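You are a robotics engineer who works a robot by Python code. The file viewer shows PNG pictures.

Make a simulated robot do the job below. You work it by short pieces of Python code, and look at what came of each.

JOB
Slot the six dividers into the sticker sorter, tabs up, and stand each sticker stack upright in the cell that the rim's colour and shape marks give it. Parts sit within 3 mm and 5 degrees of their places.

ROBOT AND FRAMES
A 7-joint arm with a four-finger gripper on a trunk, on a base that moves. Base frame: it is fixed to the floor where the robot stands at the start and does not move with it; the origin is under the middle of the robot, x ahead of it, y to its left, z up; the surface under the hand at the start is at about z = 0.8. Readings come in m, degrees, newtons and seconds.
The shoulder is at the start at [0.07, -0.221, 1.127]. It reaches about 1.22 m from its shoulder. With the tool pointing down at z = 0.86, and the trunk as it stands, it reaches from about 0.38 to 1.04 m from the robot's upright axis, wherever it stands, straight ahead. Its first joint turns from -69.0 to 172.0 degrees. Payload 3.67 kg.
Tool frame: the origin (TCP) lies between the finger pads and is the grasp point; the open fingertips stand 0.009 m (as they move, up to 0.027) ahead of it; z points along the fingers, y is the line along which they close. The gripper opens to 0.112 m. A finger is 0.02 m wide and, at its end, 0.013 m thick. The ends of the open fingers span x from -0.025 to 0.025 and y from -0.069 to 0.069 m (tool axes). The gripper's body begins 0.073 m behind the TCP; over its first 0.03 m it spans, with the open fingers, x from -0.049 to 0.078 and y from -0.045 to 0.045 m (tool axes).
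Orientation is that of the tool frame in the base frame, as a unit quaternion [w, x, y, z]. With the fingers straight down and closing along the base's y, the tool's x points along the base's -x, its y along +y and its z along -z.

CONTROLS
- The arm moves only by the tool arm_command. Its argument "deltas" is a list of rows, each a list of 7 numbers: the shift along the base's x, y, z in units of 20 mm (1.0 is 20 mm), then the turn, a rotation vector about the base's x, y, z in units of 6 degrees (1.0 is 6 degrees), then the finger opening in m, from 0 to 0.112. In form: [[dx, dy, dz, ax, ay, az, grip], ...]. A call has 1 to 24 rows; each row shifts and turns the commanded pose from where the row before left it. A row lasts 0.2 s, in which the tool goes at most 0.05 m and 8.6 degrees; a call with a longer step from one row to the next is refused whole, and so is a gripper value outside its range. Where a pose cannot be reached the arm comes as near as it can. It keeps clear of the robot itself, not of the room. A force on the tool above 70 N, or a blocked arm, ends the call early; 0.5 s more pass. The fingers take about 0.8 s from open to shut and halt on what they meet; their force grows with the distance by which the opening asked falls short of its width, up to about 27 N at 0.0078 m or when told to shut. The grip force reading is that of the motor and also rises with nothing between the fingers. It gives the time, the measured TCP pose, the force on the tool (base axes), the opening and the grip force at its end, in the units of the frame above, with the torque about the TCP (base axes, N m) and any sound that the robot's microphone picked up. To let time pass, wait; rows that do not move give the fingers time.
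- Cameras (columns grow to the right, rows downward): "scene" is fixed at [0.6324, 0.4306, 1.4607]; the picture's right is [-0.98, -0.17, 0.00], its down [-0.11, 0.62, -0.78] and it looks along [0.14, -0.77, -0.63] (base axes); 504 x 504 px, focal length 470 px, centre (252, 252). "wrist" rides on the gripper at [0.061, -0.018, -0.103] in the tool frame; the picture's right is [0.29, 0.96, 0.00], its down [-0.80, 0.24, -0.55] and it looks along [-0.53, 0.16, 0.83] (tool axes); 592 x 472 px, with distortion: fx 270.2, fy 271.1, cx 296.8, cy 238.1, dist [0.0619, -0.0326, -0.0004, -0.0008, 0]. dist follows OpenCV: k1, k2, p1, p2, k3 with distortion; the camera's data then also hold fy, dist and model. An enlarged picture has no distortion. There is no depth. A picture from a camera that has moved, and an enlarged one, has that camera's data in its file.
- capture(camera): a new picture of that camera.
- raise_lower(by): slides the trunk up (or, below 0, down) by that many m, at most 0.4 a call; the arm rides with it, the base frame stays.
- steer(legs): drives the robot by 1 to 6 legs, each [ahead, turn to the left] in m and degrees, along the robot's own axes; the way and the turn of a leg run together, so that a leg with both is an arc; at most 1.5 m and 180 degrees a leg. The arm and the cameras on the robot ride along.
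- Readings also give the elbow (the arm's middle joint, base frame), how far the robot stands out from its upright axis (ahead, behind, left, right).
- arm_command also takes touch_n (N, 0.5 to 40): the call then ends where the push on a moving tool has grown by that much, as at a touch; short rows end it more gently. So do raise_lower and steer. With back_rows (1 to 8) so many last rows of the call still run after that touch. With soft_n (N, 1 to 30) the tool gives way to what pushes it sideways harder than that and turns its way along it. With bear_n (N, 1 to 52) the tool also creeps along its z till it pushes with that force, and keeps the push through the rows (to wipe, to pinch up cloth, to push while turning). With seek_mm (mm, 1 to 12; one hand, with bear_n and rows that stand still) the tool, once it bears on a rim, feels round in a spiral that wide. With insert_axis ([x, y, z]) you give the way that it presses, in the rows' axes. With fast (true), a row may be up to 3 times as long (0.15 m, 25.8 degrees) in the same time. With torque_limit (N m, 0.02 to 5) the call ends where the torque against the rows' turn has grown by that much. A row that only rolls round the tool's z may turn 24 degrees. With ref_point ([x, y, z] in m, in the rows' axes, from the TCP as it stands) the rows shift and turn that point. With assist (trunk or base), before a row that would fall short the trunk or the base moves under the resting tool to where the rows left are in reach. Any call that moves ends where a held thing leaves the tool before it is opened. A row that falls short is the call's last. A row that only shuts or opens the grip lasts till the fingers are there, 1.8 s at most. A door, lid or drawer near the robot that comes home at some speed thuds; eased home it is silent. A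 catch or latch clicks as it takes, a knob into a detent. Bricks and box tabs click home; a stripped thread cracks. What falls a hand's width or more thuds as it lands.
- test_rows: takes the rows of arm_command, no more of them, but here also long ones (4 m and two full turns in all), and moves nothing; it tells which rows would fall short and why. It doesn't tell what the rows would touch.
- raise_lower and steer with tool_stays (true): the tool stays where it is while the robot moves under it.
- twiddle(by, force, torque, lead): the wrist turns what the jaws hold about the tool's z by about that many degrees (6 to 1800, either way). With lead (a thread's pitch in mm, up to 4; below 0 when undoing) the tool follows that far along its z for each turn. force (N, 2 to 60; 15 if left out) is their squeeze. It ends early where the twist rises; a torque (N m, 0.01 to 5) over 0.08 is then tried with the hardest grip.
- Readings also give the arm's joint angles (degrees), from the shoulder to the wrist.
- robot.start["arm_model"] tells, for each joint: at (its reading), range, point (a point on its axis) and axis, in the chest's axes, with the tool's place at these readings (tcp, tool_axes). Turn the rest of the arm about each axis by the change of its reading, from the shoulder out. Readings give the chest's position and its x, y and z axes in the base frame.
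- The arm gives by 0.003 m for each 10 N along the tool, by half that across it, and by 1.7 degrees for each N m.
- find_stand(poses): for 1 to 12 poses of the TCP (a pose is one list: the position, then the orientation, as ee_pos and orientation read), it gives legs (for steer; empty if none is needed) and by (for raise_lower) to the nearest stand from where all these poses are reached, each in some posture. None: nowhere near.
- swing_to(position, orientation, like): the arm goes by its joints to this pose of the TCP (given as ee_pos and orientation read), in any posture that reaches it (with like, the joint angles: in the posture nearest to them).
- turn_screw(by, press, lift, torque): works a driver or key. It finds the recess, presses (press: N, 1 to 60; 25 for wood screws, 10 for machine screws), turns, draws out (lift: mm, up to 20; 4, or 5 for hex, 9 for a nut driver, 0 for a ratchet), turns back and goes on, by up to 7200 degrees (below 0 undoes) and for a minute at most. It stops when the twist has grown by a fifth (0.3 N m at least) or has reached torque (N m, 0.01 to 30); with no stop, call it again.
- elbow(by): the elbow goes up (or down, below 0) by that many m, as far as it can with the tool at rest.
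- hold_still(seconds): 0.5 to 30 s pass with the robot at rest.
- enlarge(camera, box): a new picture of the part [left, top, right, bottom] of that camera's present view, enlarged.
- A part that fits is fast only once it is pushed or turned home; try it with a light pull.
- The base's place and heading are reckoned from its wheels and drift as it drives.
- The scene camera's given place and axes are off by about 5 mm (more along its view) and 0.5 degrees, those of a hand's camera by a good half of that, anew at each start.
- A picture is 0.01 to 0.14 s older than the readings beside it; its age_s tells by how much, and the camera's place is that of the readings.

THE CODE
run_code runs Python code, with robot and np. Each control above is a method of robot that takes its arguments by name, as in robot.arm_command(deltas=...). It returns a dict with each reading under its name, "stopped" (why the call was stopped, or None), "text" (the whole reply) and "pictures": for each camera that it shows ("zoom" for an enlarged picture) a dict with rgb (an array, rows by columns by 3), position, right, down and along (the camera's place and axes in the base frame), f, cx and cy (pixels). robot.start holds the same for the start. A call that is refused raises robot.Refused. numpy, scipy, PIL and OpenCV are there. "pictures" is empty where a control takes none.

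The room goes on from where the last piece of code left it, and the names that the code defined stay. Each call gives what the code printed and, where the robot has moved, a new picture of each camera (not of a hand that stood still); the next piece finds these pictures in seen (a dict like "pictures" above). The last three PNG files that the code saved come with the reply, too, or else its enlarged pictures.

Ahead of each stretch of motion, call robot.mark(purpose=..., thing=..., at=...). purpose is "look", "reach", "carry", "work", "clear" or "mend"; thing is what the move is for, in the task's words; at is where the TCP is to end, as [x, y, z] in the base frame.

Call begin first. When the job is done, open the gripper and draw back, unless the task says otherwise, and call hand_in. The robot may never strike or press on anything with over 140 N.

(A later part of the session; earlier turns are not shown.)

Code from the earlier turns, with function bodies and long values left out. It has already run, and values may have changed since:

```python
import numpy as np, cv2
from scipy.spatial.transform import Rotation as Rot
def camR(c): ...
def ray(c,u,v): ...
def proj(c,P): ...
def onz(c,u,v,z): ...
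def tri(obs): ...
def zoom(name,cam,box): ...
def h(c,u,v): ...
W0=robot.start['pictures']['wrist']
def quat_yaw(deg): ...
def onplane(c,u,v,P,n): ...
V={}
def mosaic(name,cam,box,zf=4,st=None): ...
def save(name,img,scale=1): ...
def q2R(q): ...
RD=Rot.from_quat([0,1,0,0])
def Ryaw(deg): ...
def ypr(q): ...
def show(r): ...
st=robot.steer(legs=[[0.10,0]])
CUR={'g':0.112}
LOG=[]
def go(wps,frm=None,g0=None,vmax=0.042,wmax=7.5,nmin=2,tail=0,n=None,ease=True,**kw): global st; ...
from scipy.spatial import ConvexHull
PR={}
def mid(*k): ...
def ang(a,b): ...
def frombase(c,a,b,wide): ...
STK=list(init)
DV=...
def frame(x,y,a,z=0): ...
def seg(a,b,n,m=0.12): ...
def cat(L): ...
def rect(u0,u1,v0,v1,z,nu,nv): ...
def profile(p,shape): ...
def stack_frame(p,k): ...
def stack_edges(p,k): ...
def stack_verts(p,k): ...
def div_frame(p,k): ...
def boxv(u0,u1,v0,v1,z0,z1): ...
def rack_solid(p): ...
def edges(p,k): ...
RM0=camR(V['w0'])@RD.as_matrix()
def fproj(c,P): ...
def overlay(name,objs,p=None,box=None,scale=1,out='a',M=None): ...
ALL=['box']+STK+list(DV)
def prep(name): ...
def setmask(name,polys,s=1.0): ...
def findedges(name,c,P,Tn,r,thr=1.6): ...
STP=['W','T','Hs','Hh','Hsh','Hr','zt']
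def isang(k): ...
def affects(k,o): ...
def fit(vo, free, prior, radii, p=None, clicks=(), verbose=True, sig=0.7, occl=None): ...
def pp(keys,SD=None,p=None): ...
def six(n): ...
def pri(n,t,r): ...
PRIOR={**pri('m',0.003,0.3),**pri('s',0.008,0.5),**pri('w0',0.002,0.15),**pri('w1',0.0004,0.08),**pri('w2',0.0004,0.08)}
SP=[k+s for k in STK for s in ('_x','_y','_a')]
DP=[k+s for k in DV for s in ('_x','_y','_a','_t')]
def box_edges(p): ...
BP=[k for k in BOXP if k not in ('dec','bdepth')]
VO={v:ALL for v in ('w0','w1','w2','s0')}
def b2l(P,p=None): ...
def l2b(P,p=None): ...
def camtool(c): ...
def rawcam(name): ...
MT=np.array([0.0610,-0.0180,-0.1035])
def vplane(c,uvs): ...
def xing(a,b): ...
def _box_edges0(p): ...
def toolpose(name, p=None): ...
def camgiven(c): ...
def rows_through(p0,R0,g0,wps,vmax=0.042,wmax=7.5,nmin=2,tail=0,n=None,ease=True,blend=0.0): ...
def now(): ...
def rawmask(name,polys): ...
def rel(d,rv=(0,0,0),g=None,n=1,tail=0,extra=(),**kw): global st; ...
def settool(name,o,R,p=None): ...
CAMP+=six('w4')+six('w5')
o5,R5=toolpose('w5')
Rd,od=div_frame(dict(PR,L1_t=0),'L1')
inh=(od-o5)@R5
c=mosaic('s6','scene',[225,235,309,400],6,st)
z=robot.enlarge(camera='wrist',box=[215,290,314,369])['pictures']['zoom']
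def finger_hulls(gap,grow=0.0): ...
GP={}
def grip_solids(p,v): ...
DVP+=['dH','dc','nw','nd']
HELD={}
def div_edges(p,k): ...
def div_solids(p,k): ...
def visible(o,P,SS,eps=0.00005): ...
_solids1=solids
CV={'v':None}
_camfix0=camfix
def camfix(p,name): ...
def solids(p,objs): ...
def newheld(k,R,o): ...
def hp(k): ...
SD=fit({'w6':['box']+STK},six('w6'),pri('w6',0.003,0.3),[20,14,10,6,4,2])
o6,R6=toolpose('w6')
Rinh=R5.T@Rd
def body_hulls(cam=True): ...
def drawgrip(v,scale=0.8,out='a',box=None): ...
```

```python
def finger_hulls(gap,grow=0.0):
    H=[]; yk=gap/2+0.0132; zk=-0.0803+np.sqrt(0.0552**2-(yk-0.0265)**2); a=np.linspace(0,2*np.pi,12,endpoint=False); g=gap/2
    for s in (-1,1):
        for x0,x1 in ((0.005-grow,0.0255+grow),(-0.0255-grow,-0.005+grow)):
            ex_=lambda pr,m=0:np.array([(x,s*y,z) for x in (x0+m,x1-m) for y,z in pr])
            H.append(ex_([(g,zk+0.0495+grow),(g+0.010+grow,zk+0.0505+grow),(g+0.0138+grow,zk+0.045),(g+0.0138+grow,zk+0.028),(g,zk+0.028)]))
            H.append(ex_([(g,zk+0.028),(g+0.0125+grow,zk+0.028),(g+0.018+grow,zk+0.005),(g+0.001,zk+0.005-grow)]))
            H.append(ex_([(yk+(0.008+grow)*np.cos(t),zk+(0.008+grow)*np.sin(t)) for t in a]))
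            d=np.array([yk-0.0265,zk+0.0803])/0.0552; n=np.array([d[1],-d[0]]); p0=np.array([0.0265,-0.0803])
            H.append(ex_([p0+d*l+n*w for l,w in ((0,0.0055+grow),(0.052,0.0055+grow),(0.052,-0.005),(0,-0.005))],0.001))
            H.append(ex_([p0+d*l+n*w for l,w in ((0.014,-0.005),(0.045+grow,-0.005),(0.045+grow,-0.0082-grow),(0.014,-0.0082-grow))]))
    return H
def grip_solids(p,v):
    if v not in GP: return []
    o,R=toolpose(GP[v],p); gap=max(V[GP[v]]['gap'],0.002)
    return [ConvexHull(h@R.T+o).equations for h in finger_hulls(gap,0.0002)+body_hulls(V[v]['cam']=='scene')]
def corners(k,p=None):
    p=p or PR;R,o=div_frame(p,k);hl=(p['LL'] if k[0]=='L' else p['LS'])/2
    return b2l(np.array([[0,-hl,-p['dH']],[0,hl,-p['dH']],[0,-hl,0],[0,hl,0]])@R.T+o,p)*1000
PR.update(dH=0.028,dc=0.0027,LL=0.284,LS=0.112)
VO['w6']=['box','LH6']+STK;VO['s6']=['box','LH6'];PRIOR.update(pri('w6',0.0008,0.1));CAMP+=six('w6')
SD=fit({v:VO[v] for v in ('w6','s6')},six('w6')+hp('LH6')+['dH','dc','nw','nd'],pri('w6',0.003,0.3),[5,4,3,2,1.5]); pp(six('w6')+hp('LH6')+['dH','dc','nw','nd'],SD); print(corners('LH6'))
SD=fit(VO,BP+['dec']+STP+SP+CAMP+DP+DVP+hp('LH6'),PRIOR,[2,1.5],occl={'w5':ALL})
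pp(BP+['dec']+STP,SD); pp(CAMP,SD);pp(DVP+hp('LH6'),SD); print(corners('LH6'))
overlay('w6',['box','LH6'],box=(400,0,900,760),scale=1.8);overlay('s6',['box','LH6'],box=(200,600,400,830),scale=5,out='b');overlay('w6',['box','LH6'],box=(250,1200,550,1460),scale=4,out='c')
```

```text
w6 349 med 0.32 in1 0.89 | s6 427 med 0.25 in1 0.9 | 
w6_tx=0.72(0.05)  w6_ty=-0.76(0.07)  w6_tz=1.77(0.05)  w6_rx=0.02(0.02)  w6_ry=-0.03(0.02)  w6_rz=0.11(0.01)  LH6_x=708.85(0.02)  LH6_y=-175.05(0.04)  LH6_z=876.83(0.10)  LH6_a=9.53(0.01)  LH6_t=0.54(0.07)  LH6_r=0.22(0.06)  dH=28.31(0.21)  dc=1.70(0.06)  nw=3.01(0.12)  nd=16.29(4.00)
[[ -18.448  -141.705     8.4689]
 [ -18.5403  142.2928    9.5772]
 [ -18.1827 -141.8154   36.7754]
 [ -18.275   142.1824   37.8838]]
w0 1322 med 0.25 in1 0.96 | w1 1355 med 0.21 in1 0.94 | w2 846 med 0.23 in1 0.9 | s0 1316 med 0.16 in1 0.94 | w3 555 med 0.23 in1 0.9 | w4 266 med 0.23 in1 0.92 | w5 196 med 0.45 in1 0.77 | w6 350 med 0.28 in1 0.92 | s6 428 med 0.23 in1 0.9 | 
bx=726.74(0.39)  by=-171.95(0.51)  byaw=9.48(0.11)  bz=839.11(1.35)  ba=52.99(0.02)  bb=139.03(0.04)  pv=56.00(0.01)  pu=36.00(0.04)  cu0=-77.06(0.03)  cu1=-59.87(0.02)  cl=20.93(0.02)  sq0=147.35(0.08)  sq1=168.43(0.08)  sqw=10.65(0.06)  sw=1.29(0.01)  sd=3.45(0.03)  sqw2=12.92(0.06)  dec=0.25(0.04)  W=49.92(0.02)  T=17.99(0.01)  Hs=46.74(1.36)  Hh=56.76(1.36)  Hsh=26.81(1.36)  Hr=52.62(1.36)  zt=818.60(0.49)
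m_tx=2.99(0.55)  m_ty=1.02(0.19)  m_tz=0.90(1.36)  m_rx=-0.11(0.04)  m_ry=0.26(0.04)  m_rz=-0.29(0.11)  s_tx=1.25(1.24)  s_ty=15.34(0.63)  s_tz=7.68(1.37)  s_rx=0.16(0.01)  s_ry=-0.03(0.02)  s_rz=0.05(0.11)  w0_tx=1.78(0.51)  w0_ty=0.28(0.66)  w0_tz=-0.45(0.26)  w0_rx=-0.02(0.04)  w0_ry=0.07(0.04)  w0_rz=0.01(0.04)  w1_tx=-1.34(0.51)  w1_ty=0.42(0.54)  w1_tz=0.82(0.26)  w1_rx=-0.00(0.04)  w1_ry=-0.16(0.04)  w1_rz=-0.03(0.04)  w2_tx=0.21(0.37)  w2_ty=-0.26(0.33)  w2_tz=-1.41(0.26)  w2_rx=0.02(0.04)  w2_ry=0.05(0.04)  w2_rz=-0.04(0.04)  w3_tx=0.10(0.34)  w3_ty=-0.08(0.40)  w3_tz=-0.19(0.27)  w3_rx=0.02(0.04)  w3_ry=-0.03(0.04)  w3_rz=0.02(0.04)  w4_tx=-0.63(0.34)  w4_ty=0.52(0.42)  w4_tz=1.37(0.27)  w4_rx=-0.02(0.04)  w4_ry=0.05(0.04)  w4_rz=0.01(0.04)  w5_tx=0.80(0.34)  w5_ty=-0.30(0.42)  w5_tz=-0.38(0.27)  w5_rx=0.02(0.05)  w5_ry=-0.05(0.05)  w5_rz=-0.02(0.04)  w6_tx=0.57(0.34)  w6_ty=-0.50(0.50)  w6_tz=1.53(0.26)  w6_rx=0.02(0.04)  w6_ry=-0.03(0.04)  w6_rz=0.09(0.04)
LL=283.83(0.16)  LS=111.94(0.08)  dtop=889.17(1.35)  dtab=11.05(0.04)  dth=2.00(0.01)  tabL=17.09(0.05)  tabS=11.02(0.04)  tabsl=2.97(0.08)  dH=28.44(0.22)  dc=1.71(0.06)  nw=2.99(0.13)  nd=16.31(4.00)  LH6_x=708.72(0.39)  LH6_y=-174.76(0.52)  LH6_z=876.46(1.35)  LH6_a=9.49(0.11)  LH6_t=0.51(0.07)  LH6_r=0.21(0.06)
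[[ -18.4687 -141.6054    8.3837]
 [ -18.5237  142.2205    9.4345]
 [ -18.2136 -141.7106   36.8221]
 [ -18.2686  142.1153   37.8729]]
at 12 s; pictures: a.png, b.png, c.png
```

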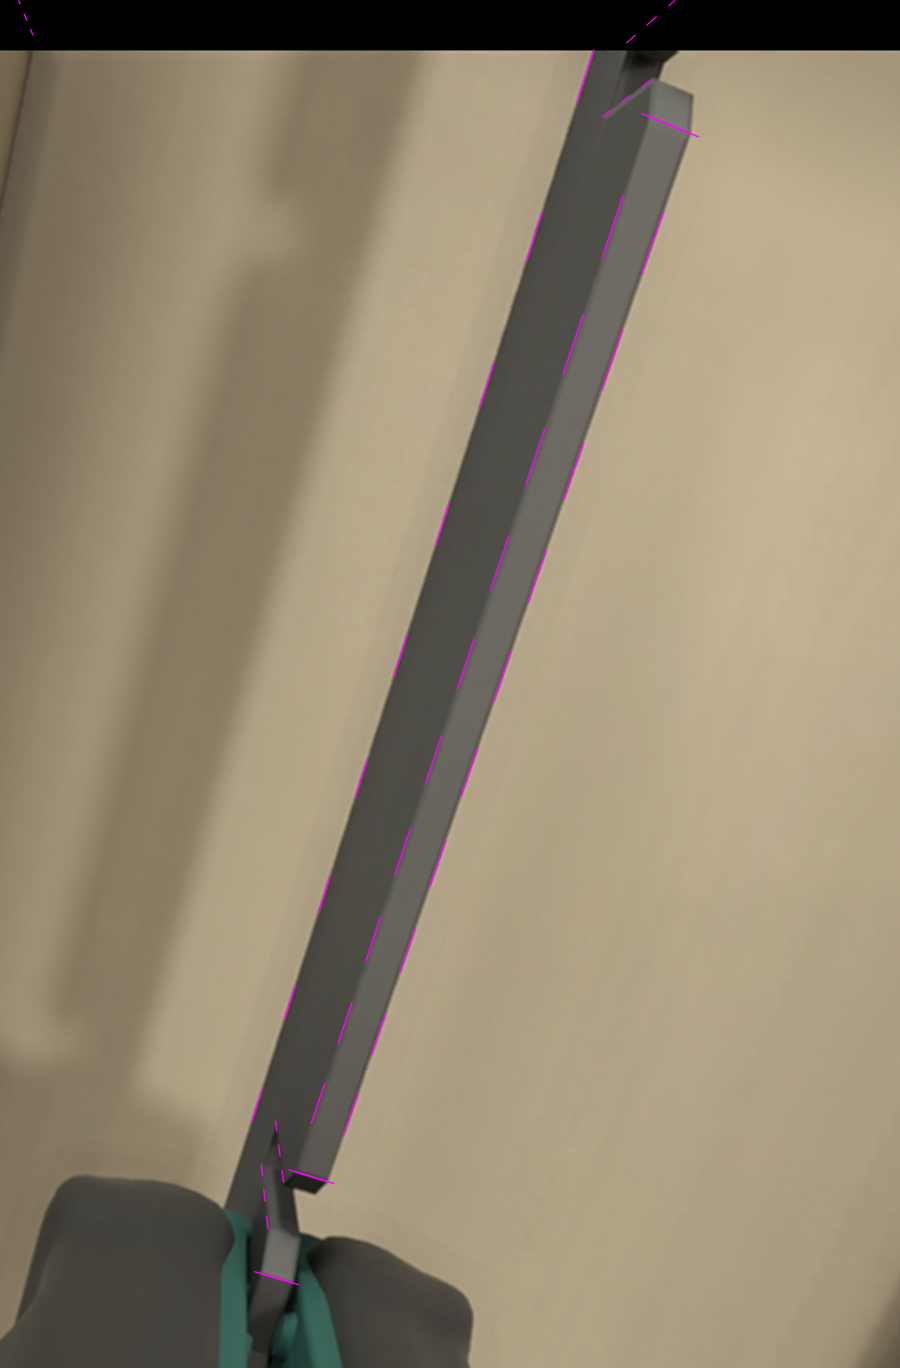

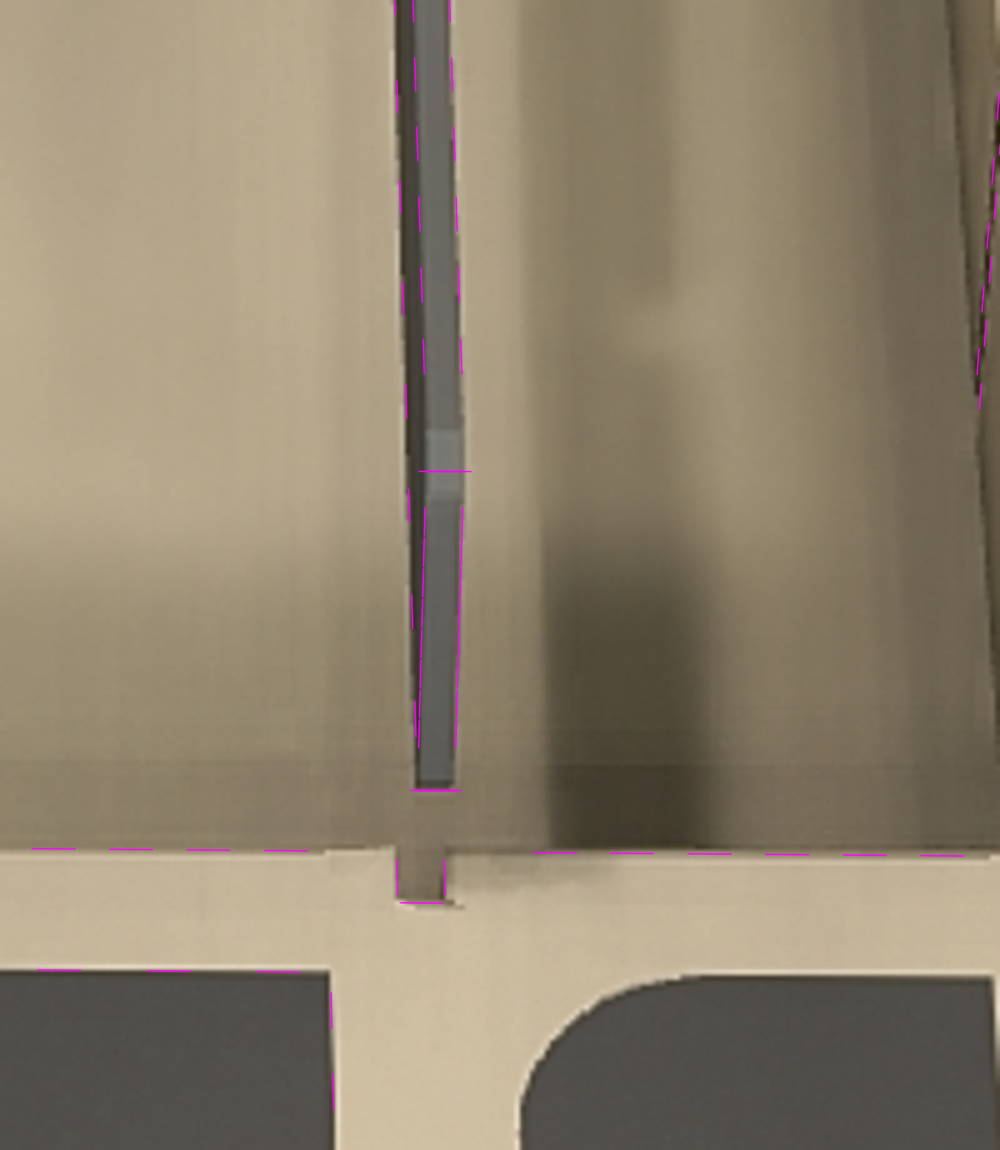

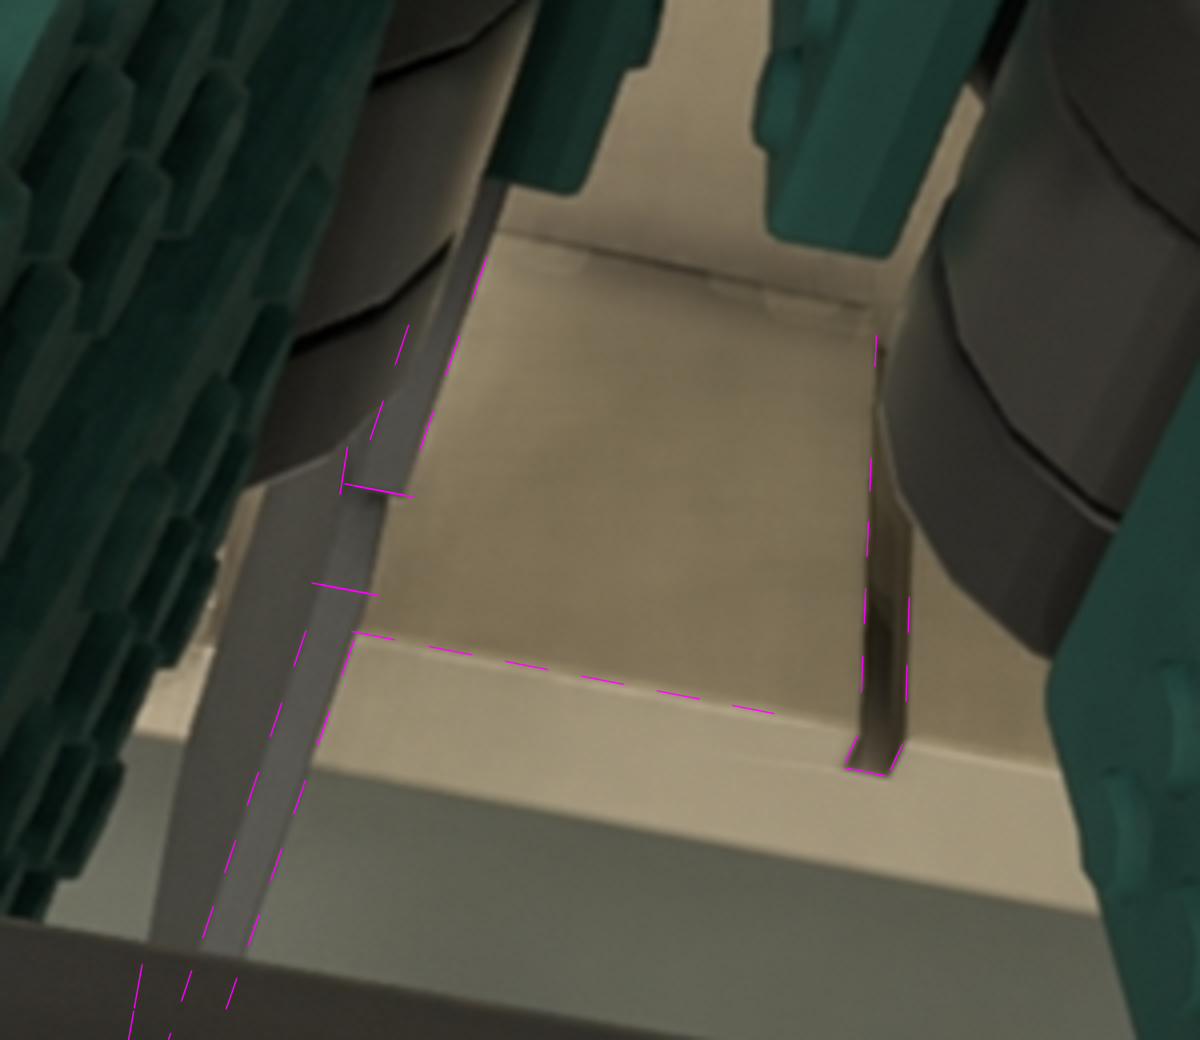

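```python
def delta_to(k,v,loc,yaw_off=0,t=0,r=0):
    # tool shift and turn that bring held divider k (seen in view v) to the sorter-frame place loc (middle of its bottom edge)
    Rc,oc=div_frame(PR,k); o,R=toolpose(v)
    Rg=frame(0,0,PR['byaw']+yaw_off)[0]@Rot.from_euler('yx',[t,r],degrees=True).as_matrix(); og=l2b(loc)+Rg@[0,0,PR['dH']]
    dR=Rg@Rc.T; return dR@(o-oc)+og-o,np.degrees(Rot.from_matrix(dR).as_rotvec())
def measure(i,kind,prev,wbox,sbox,d=None,rv=None,others=(),radii=(6,4,3,2,1.5)):
    w,s,k='w%d'%i,'s%d'%i,kind+'H%d'%i; pw,pk=prev
    mosaic(w,'wrist',wbox,4,st); GP[w]=w; vo={w:['box',k]+list(others)}
    if sbox is not None: mosaic(s,'scene',sbox,6,st); GP[s]=w; vo[s]=['box',k]+[o for o in others if o not in STK]
    o0,R0=toolpose(pw); Rd,od=div_frame(PR,pk); Rin=R0.T@Rd; tin=(od-o0)@R0
    if d is not None: settool(w,o0+d,Rot.from_rotvec(np.radians(rv)).as_matrix()@R0); r0=[10,7,5,3,2]
    else: r0=[20,14,10,6,4,2]
    fit({w:['box']+list(others)},six(w),pri(w,0.003,0.3),r0,verbose=False,occl={w:['box']+list(others)})
    o,R=toolpose(w); newheld(k,R@Rin,o+R@tin)
    pr=pri(w,0.003,0.3); pr.update({q:(PR[q],0.5 if isang(q) else 0.001) for q in hp(k)})
    SD=fit(vo,six(w)+hp(k),pr,radii); o,R=toolpose(w); Rd2,od2=div_frame(PR,k)
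    print('tool',o,(Rot.from_matrix(R)*RD.inv()).as_euler('ZYX',degrees=True),'moved',(o-o0)*1000,np.degrees(Rot.from_matrix(R@R0.T).as_rotvec()).round(3))
    print('in-hand change',((od2-o)@R-tin)*1000,np.degrees(Rot.from_matrix(R.T@Rd2@Rin.T).as_rotvec()).round(2)); pp(hp(k),SD); print(corners(k).round(2))
    return w,k
d,rv=delta_to('LH6','w6',[-0.018,0,0.0016]); print(d*1000,rv)
rel(d,rv,n=2,tail=2)
WB=[170,0,500,375];SB=[225,235,309,400]
cur=measure(7,'L',('w6','LH6'),WB,SB,d,rv,STK)
overlay('s7',['box','LH7'],box=(200,600,400,830),scale=5,out='b')
```

```text
[ 0.1633 -0.1351 -7.3074] [-0.1246 -0.5418 -0.0121]
t 12.6 pos [0.7062, -0.1769, 0.8817] ypr [-80.51   0.     0.  ] F [0.1, -0.3, 0.7] T [0.06, 0.01, 0.02] gap 0.0019 gf 22.9 stop None
   j [145.8, -10.4, -0.7, 123.6, 22.9, -23.4, 64.7] base [0.0986, -0.0002, 0.0] chest [0.1015, -0.0007, 1.127] []
w7 242 med 0.22 in1 0.98 | s7 411 med 0.21 in1 0.91 | 
tool [ 0.7078 -0.1761  0.8809] [-80.5518  -0.0145   0.0704] moved [-0.7922 -0.367  -6.9185] [ 0.113 -0.496 -0.012]
in-hand change [0.0138 0.0276 0.0927] [ 0.08 -0.14  0.01]
LH7_x=708.05(0.02)  LH7_y=-175.08(0.03)  LH7_z=869.45(0.06)  LH7_a=9.47(0.01)  LH7_t=0.08(0.06)  LH7_r=0.10(0.05)
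[[ -19.02 -141.87    1.66]
 [ -18.97  141.95    2.14]
 [ -18.98 -141.92   30.1 ]
 [ -18.93  141.9    30.58]]
at 13 s; pictures: scene, wrist, b.png
```

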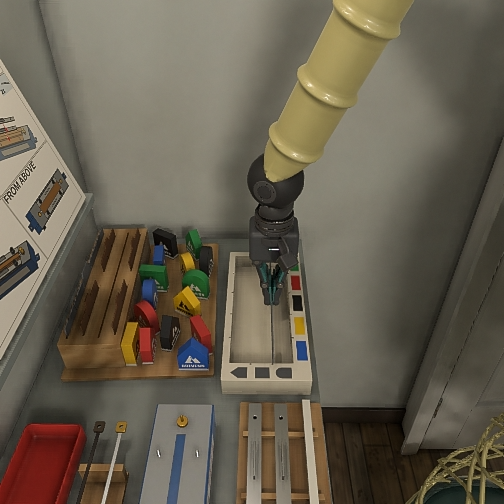

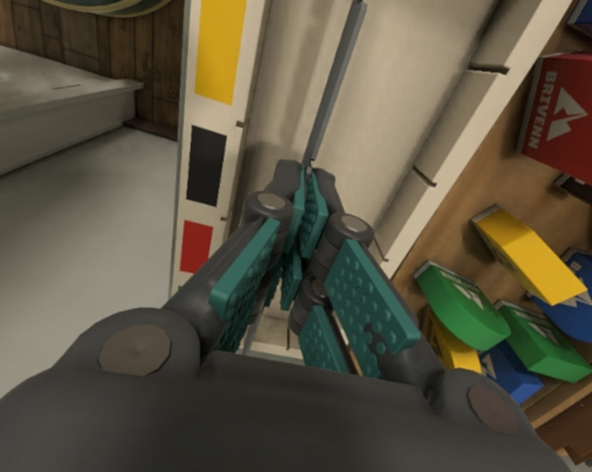

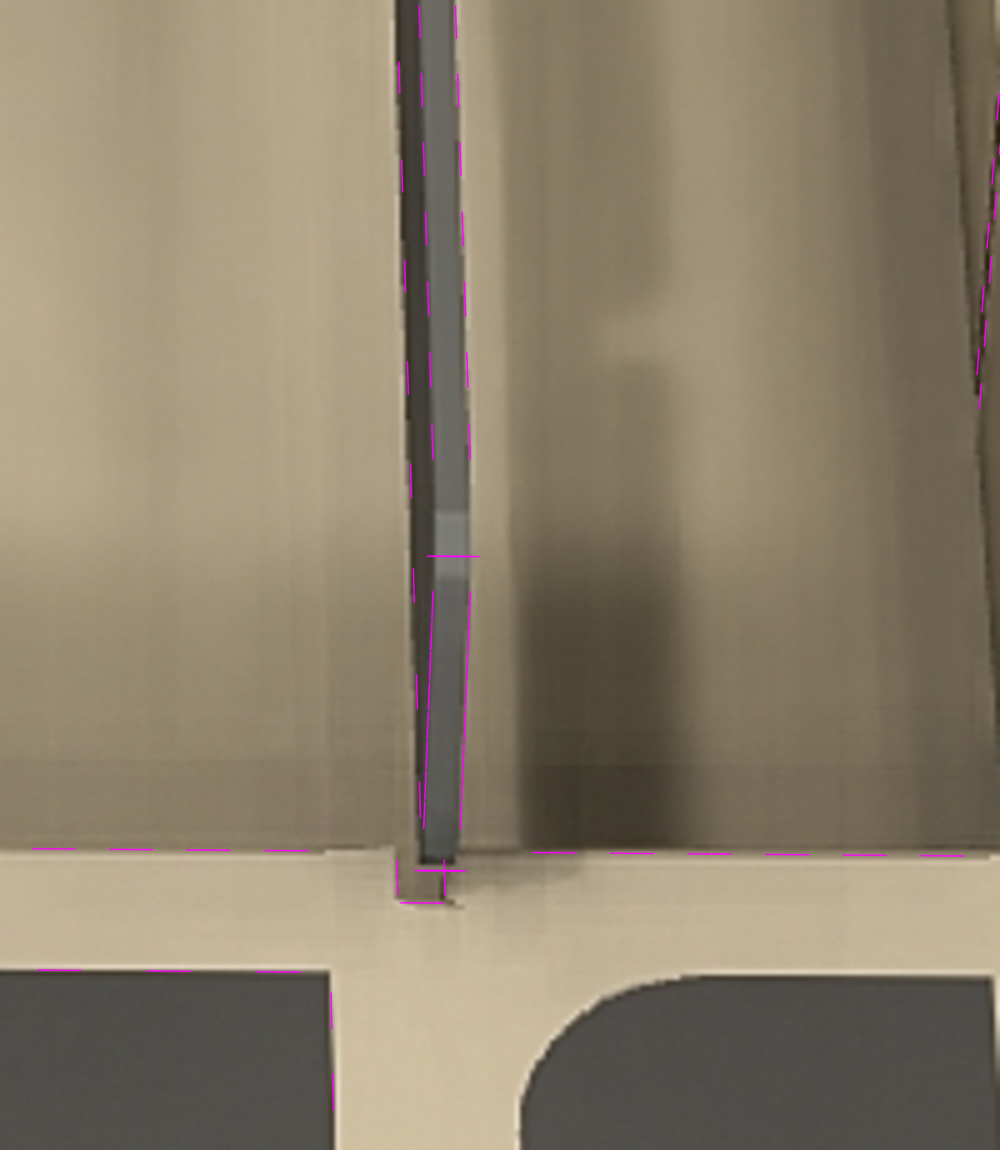

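```python
eu=frame(0,0,PR['byaw'])[0][:,0];ev=frame(0,0,PR['byaw'])[0][:,1];ez=np.array([0,0,1.])
d=0.001*eu-0.0005*ez; rv=np.zeros(3)
rel(d,rv,n=1,tail=2)
cur=measure(8,'L',cur,WB,SB,d,rv,STK)
overlay('s8',['box','LH8'],box=(200,600,400,830),scale=5,out='b')
```

```text
t 13.3 pos [0.7091, -0.1774, 0.8805] ypr [-80.51   0.     0.  ] F [-0.9, 0.1, 0.6] T [0.03, 0.02, 0.03] gap 0.0019 gf 23.1 stop None
   j [145.6, -10.4, -0.7, 123.4, 22.9, -23.5, 64.6] base [0.0986, -0.0002, 0.0] chest [0.1014, -0.0006, 1.1269] []
w8 241 med 0.2 in1 0.98 | s8 413 med 0.22 in1 0.9 | 
tool [ 0.709  -0.1762  0.8798] [-80.5454   0.0225   0.0513] moved [ 1.2225 -0.0632 -1.1007] [0.033 0.025 0.006]
in-hand change [0.0074 0.0152 0.0132] [ 0.04 -0.05  0.  ]
LH8_x=709.28(0.02)  LH8_y=-175.13(0.03)  LH8_z=868.33(0.07)  LH8_a=9.47(0.01)  LH8_t=0.15(0.06)  LH8_r=0.09(0.05)
[[ -17.84 -142.13    0.57]
 [ -17.8   141.7     1.  ]
 [ -17.76 -142.17   29.01]
 [ -17.73  141.66   29.44]]
at 13 s; pictures: scene, wrist, b.png
```

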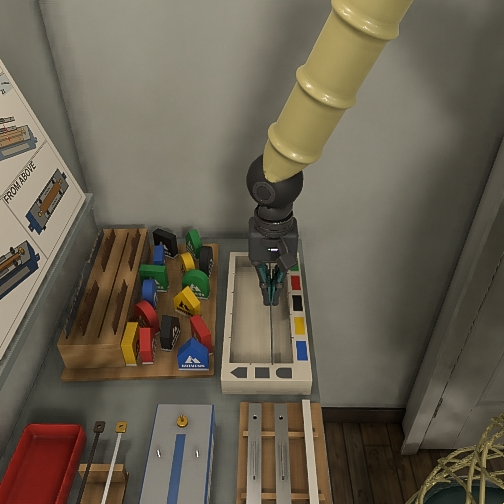

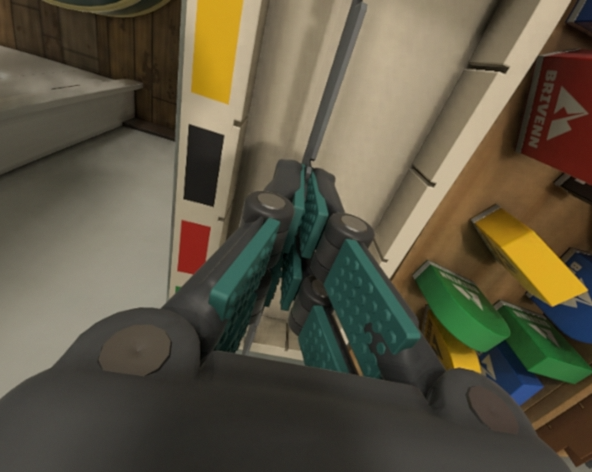

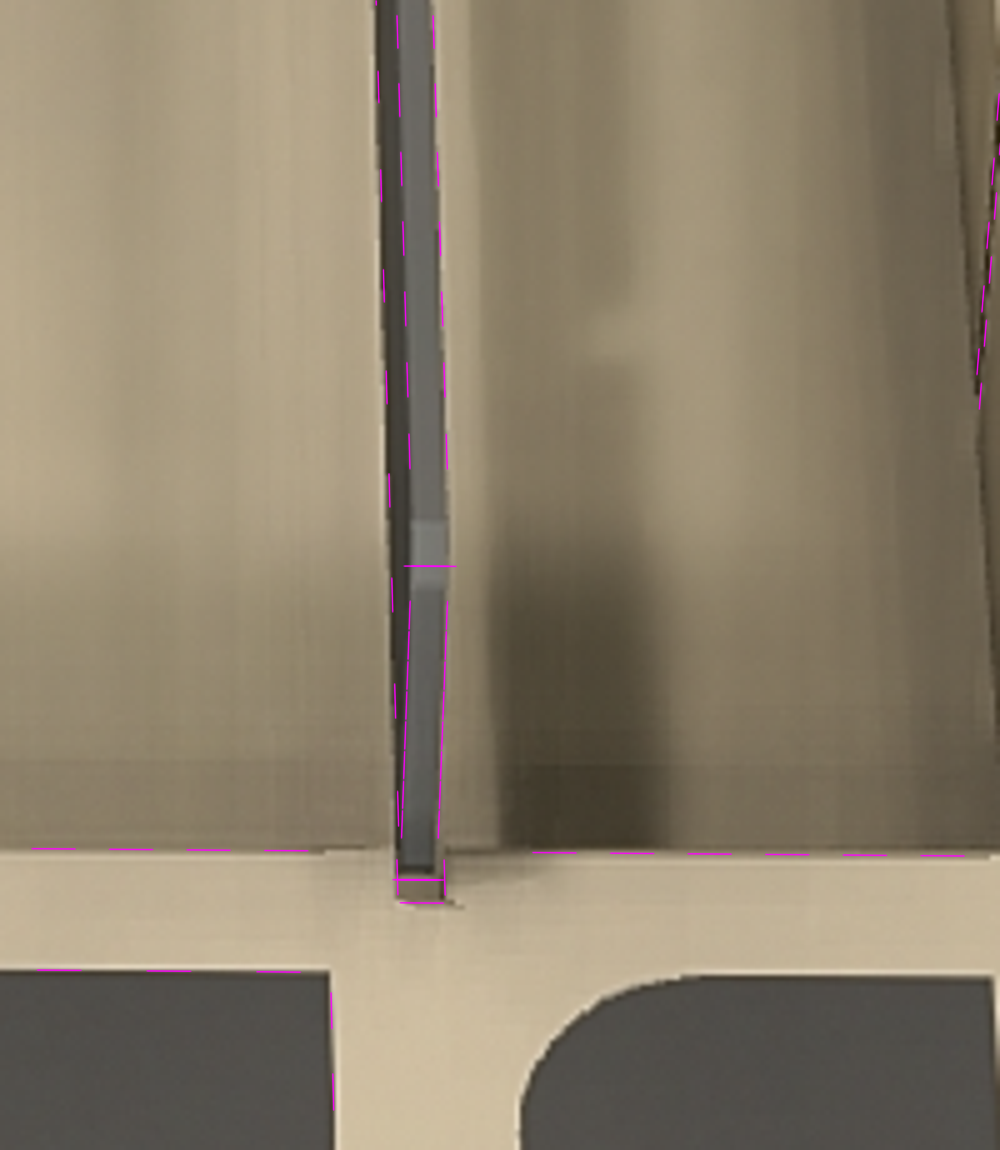

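```python
def rows_d(steps,g): return [[float(x) for x in (*(np.array(s)/0.02),0,0,0,g)] for s in steps]
def cmd(rows,**kw):
    global st
    st=robot.arm_command(deltas=rows,**kw); CUR['g']=rows[-1][6]; LOG.append({k:v for k,v in st.items() if k!='pictures'}); show(st); return st
robot.mark(purpose='work',thing='slot the first long divider',at=list(toolpose('w8')[0]-[0,0,0.03]))
z0=st['ee_pos'][2]
cmd(rows_d([-0.00018*eu+0.00015*ev-0.0005*ez,-0.001*ez,-0.0015*ez,-0.003*ez]+[-0.0045*ez]*4+[-0.003*ez,-0.002*ez,-0.0015*ez,-0.001*ez],0.0),touch_n=4)
print(st['text']); print('down',z0-st['ee_pos'][2])
```

```text
t 15.1 pos [0.709, -0.1783, 0.8721] ypr [-80.51  -0.07  -0.09] F [-0.5, 0.2, -0.7] T [0.03, 0.05, 0.02] gap 0.0019 gf 22.9 stop stopped in row 6: the force on the tool changed by as much as was asked; the commanded pose now lies on the row's line, as far along as the tool got
   j [144.8, -10.3, -0.7, 123.3, 23.0, -22.7, 64.5] base [0.0986, -0.0002, 0.0] chest [0.1017, -0.0005, 1.1269] []
time_s: 15.1
ee_pos: [0.709, -0.1783, 0.8721]
orientation: [0.0, 0.646, 0.763, -0.001]
ft_force: [-0.5, 0.2, -0.7]
torque: [0.03, 0.05, 0.02]
finger_gap: 0.0019
gripper_force: 22.9
joint angles: [144.8, -10.3, -0.7, 123.3, 23.0, -22.7, 64.5]
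elbow: [0.497, -0.1316, 1.5237]
joints allow a turn about the tool's z of: [20.0, -320.0]
trunk travel left (down, up): [-0.575, 0.265]
robot x, y, heading: [0.0986, -0.0002, 0.0]
stands out: [0.671, 0.28, 0.3, 0.3]
chest position: [0.1017, -0.0005, 1.1269]
chest axes: [[1.0, -0.0022, -0.0004], [0.0022, 1.0, 0.0], [0.0004, 0.0, 1.0]]
stopped in row 6: the force on the tool changed by as much as was asked; the commanded pose now lies on the row's line, as far along as the tool got
down 0.008399999999999963
at 15 s; pictures: scene, wrist
```

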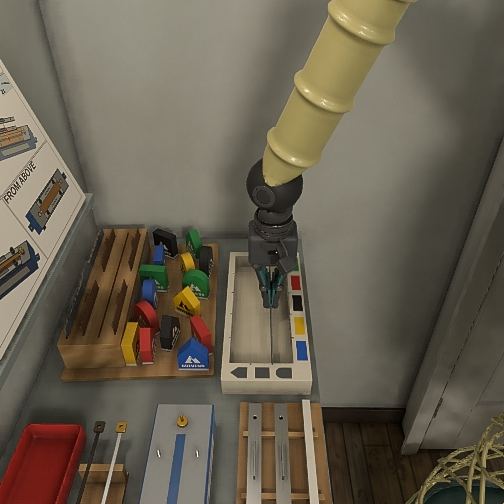

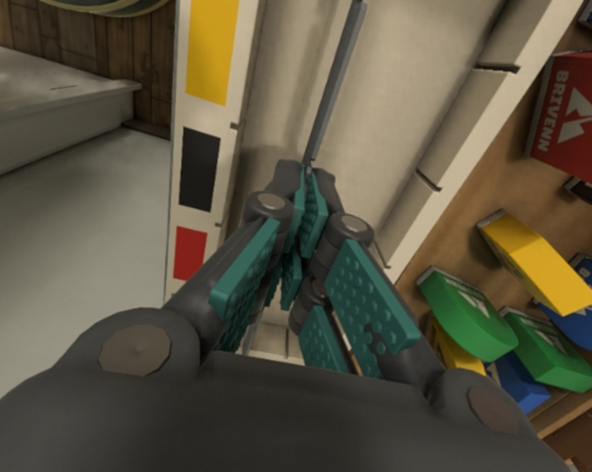

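```python
cur=measure(9,'L',cur,WB,SB,-0.0084*ez,np.zeros(3),STK)
overlay('s9',['box','LH9'],box=(200,600,400,830),scale=5,out='b');overlay('w9',['box','LH9'],box=(230,1180,530,1440),scale=4,out='c')
```

```text
w9 232 med 0.25 in1 0.97 | s9 398 med 0.21 in1 0.9 | 
tool [ 0.7092 -0.1764  0.8726] [-80.5613   0.0907   0.071 ] moved [ 0.1678 -0.2486 -7.2589] [ 0.071 -0.008 -0.016]
in-hand change [ 0.0143  0.0117 -0.0136] [ 0.12 -0.01 -0.03]
LH9_x=709.46(0.02)  LH9_y=-175.35(0.03)  LH9_z=861.09(0.07)  LH9_a=9.48(0.01)  LH9_t=0.25(0.06)  LH9_r=0.15(0.05)
[[ -17.73 -142.34   -6.82]
 [ -17.74  141.48   -6.09]
 [ -17.6  -142.42   21.62]
 [ -17.61  141.41   22.35]]
at 15 s; pictures: b.png, c.png
```

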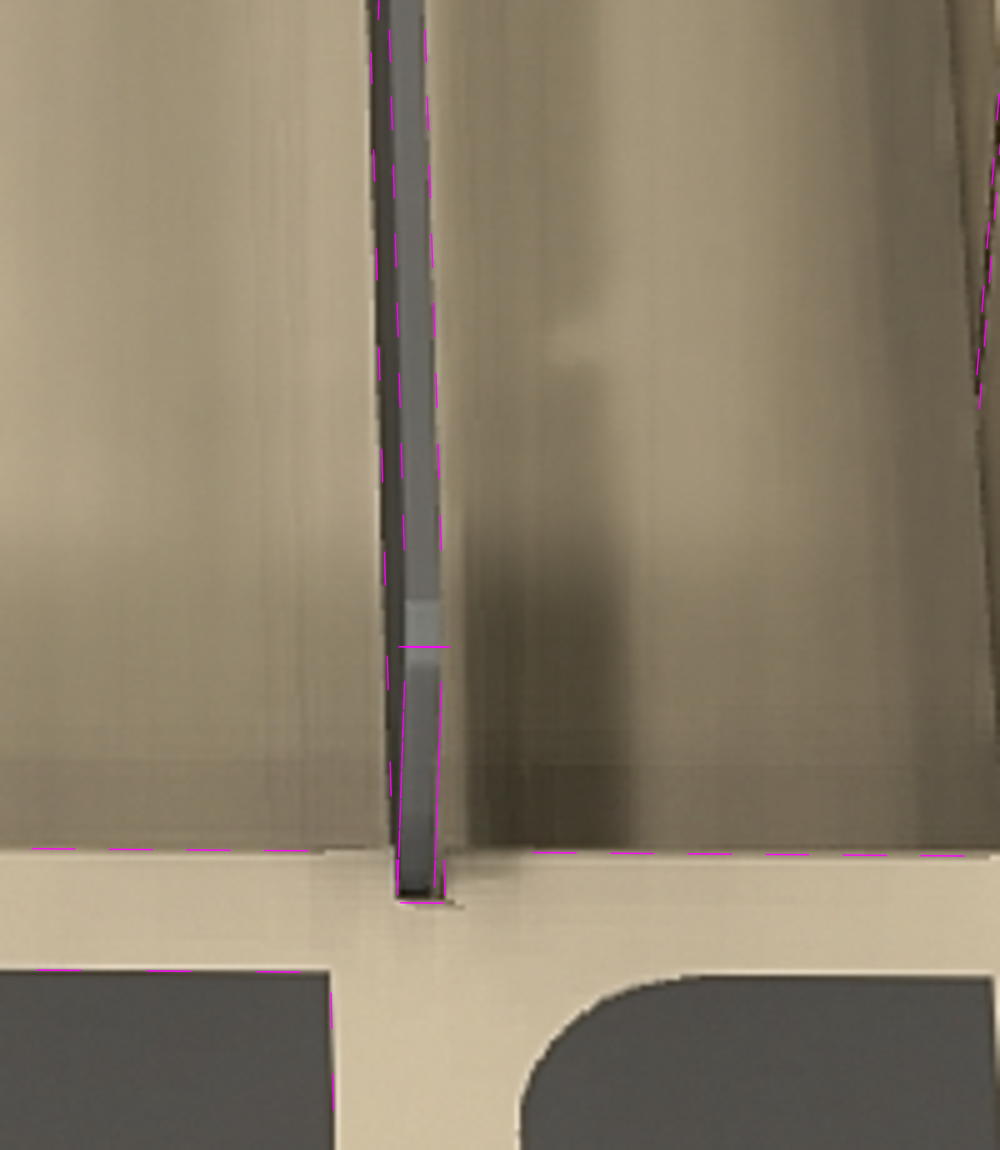

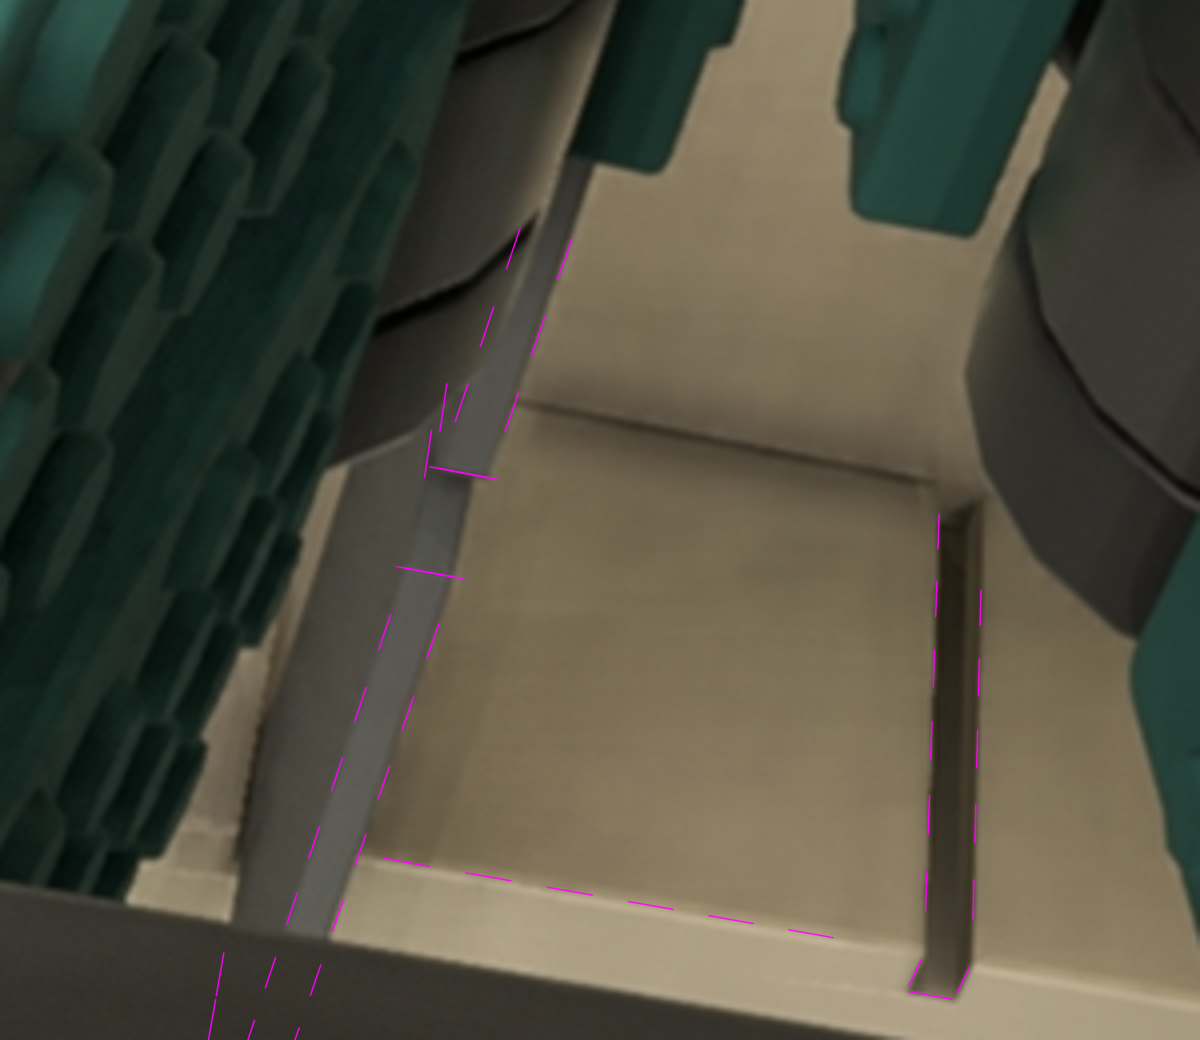

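```python
z0=st['ee_pos'][2]
cmd(rows_d([-0.0004*eu+0.0005*ev-0.002*ez]+[-0.00003*eu+0.00007*ev-0.0042*ez]*4+[-0.003*ez,-0.002*ez,-0.0015*ez,-0.001*ez],0.0),touch_n=8)
print('down',z0-st['ee_pos'][2])
cur=measure(10,'L',cur,WB,SB,(st['ee_pos'][2]-z0)*ez,np.zeros(3),STK)
overlay('s10',['box','LH10'],box=(200,600,400,830),scale=5,out='b')
```

```text
t 17.4 pos [0.7083, -0.1769, 0.852] ypr [-80.43   0.     0.  ] F [-1.7, -0.5, 1.7] T [-0.48, -0.11, -0.07] gap 0.0019 gf 22.7 stop stopped in row 9: the force on the tool changed by as much as was asked; the commanded pose now lies on the row's line, as far along as the tool got
   j [142.4, -9.9, -0.4, 123.1, 23.4, -20.5, 64.2] base [0.0986, -0.0002, 0.0] chest [0.1014, -0.0006, 1.1269] []
down 0.020100000000000007
w10 156 med 0.18 in1 0.96 | s10 364 med 0.21 in1 0.9 | 
tool [ 0.709  -0.1754  0.851 ] [-80.5418  -0.018    0.1056] moved [ -0.1854   1.018  -21.534 ] [-0.101 -0.052  0.019]
in-hand change [-0.0063 -0.0027  0.0308] [0.07 0.03 0.03]
LH10_x=709.28(0.02)  LH10_y=-174.36(0.03)  LH10_z=839.52(0.07)  LH10_a=9.46(0.02)  LH10_t=0.29(0.07)  LH10_r=0.07(0.07)
[[ -17.79 -141.37  -28.2 ]
 [ -17.73  142.45  -27.85]
 [ -17.65 -141.41    0.24]
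 [ -17.59  142.42    0.59]]
at 17 s; pictures: scene, wrist, b.png
```

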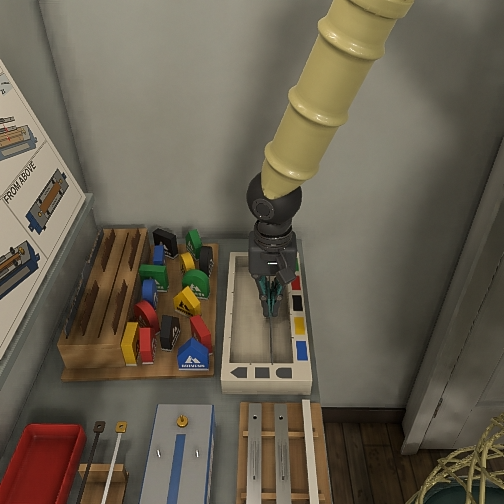

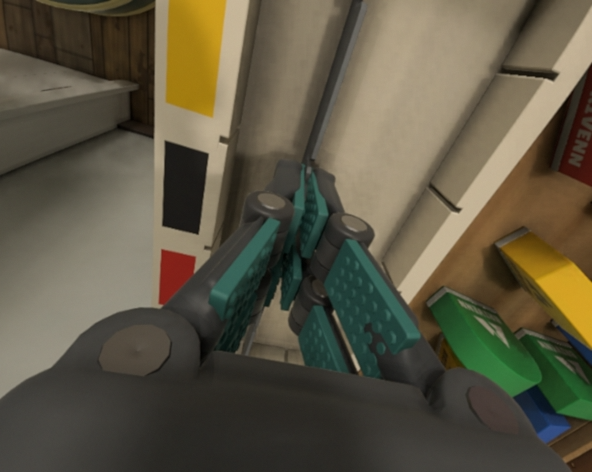

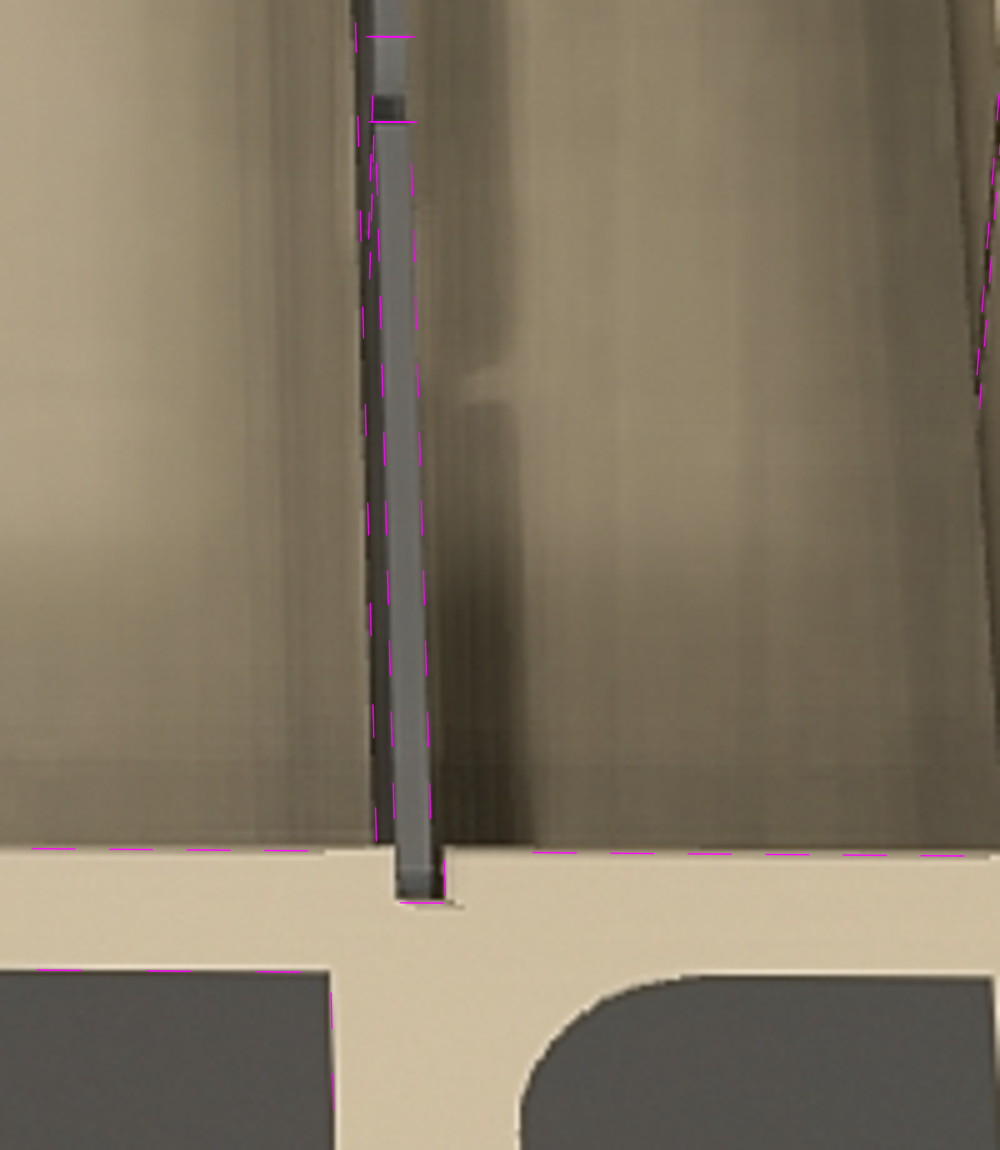

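```python
th=np.radians(9.4); ex=np.array([np.cos(th),np.sin(th),0]); ey=np.array([-np.sin(th),np.cos(th),0]); TB=np.array([ex,ey,ez])
cs=camfix(PR,'s3b'); cw=camfix(PR,'w1'); c1=dict(W0); c1.update({k:cw[k] for k in ('position','right','down','along')})
cw=camfix(PR,'w2'); c2=dict(W0); c2.update({k:cw[k] for k in ('position','right','down','along')})
o,d1=ray(cs,477,163);_,d2=ray(cs,0,1117);n=np.cross(d1,d2);n/=np.linalg.norm(n)
Q=onplane(c1,578,440.0,o,n); E_=o+d1*(Q[2]-o[2])/d1[2]; Es=TB@E_; print('shelf corner',Es)
pc=TB@onz(cs,433,137,E_[2]+0.02); print('poster corner',pc)
wl=xing(vplane(camfix(PR,'s0'),[(219,0),(241,85)]),vplane(camfix(PR,'w2'),[(907,1275),(902,1322)])); print('wall',TB@wl[0]); WX=(TB@wl[0])[0]; WY=(TB@wl[0])[1]
br=[TB@onplane(c2,*uv,ex*WX,ex) for uv in ((558,379),(577,373))]; print('bracket',br)
for k in ('L2','S1R','S2R','S1L','S2L'): print(k,TB@[PR[k+'_x'],PR[k+'_y'],PR['dtop']])
OBS={'shelf':boxv(Es[0],WX,Es[1],0.6,Es[2],Es[2]+0.016)@TB,'poster':boxv(Es[0],WX,pc[1]-0.003,0.6,Es[2],1.6)@TB,
'bracket':np.array([(x,y,z) for y in (br[0][1]-0.002,br[1][1]+0.002) for x,z in ((WX,br[0][2]-0.005),(WX-0.02,br[0][2]-0.005),(WX,Es[2]),(Es[0]+0.01,Es[2]))])@TB,
'wall':boxv(WX,WX+0.1,-0.7,0.7,0,2)@TB,'sidewall':boxv(0,1.2,WY-0.1,WY,0,2)@TB}
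from scipy.optimize import nnls
def hdist(A,B):
    # distance between the convex hulls of two point sets
    Wt=1e3; M=np.vstack([np.hstack([A.T,-B.T]),np.r_[np.ones(len(A)),np.zeros(len(B))]*Wt,np.r_[np.zeros(len(A)),np.ones(len(B))]*Wt])
    x,_=nnls(M,np.r_[0,0,0,Wt,Wt],maxiter=5000); return float(np.linalg.norm(M[:3]@x))
def elbow_guess(w):
    S=np.array([0.171,-0.222,1.127]); d=np.linalg.norm(w-S); u=(w-S)/d; a=(0.521**2-0.485**2+d*d)/(2*d); up=np.array([0,0.3,1.]); up-=u*(up@u); up/=np.linalg.norm(up)
    return S+u*a+up*np.sqrt(max(0.521**2-a*a,0))
def clear(p,R,gap,el=None):
    Rm=R.as_matrix(); w=p-Rm[:,2]*0.2215; el=elbow_guess(w) if el is None else el
    parts={'body':(boxv(-0.030,0.030,-0.045,0.045,-0.145,-0.073)@Rm.T+p,0),'cam':(body_hulls()[-1]@Rm.T+p,0.003),'neck':(np.array([p-Rm[:,2]*0.14,w]),0.037),'ball':(w[None],0.047),'forearm':(np.array([w+(el-w)*0.15,el]),0.055)}
    out={}
    for a,(A,r) in parts.items():
        for b,B in OBS.items(): out[a+'-'+b]=round((hdist(A,B)-r)*1000)
    return sorted(out.items(),key=lambda x:x[1])[:4]
print('check at w3',clear(toolpose('w3')[0],Rot.from_matrix(toolpose('w3')[1]),0.016,np.array([0.5717,-0.109,1.4418])),elbow_guess(toolpose('w3')[0]+[0,0,.2215]))
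rn=frame(0,0,PR['L2_a'])[0][:,0]; rl=frame(0,0,PR['L2_a'])[0][:,1]
RL2=Rot.from_rotvec(-np.radians(2)*rl)*Ryaw(PR['L2_a']-90)
gL2=np.array([PR['L2_x'],PR['L2_y'],PR['dtop']-0.023])-RL2.apply([0,0,0.0345]); print(gL2,RL2.apply([0,0,1]))
for dz in (0,0.03,0.052): print(dz,clear(gL2+[0,0,dz],RL2,0.012))
for dx in (0.03,0.06,0.1): print(dx,clear(gL2+[-dx,-0.15*dx,0.052],RL2,0.012))
```

```text
shelf corner [ 0.9321 -0.233   1.0973]
poster corner [ 0.9352 -0.2152  1.1173]
wall [ 1.075  -0.5558  0.    ]
bracket [array([ 1.075 , -0.2126,  1.0191]), array([ 1.075 , -0.1978,  1.019 ])]
L2 [ 1.0164 -0.3172  0.8892]
S1R [ 0.9374 -0.2406  0.8892]
S2R [ 0.9893 -0.2382  0.8892]
S1L [ 0.9446 -0.4005  0.8892]
S2L [ 0.9966 -0.3981  0.8892]
check at w3 [('cam-shelf', -3), ('cam-poster', 10), ('cam-bracket', 17), ('forearm-poster', 42)] [ 0.5689 -0.1097  1.4439]
[ 1.0534 -0.1472  0.9006] [ 0.0341  0.0072 -0.9994]
0 [('body-wall', 16), ('ball-wall', 21), ('forearm-poster', 23), ('forearm-shelf', 27)]
0.03 [('cam-bracket', 11), ('body-wall', 16), ('ball-wall', 21), ('forearm-poster', 23)]
0.052 [('cam-bracket', 8), ('cam-shelf', 15), ('body-wall', 16), ('ball-wall', 21)]
0.03 [('cam-bracket', 11), ('cam-shelf', 14), ('cam-poster', 23), ('forearm-poster', 29)]
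0.06 [('cam-shelf', 14), ('cam-poster', 23), ('cam-bracket', 24), ('forearm-poster', 37)]
0.1 [('cam-shelf', 32), ('cam-poster', 39), ('cam-bracket', 49), ('neck-shelf', 49)]
at 17 s; pictures: none, as the robot has not moved
```

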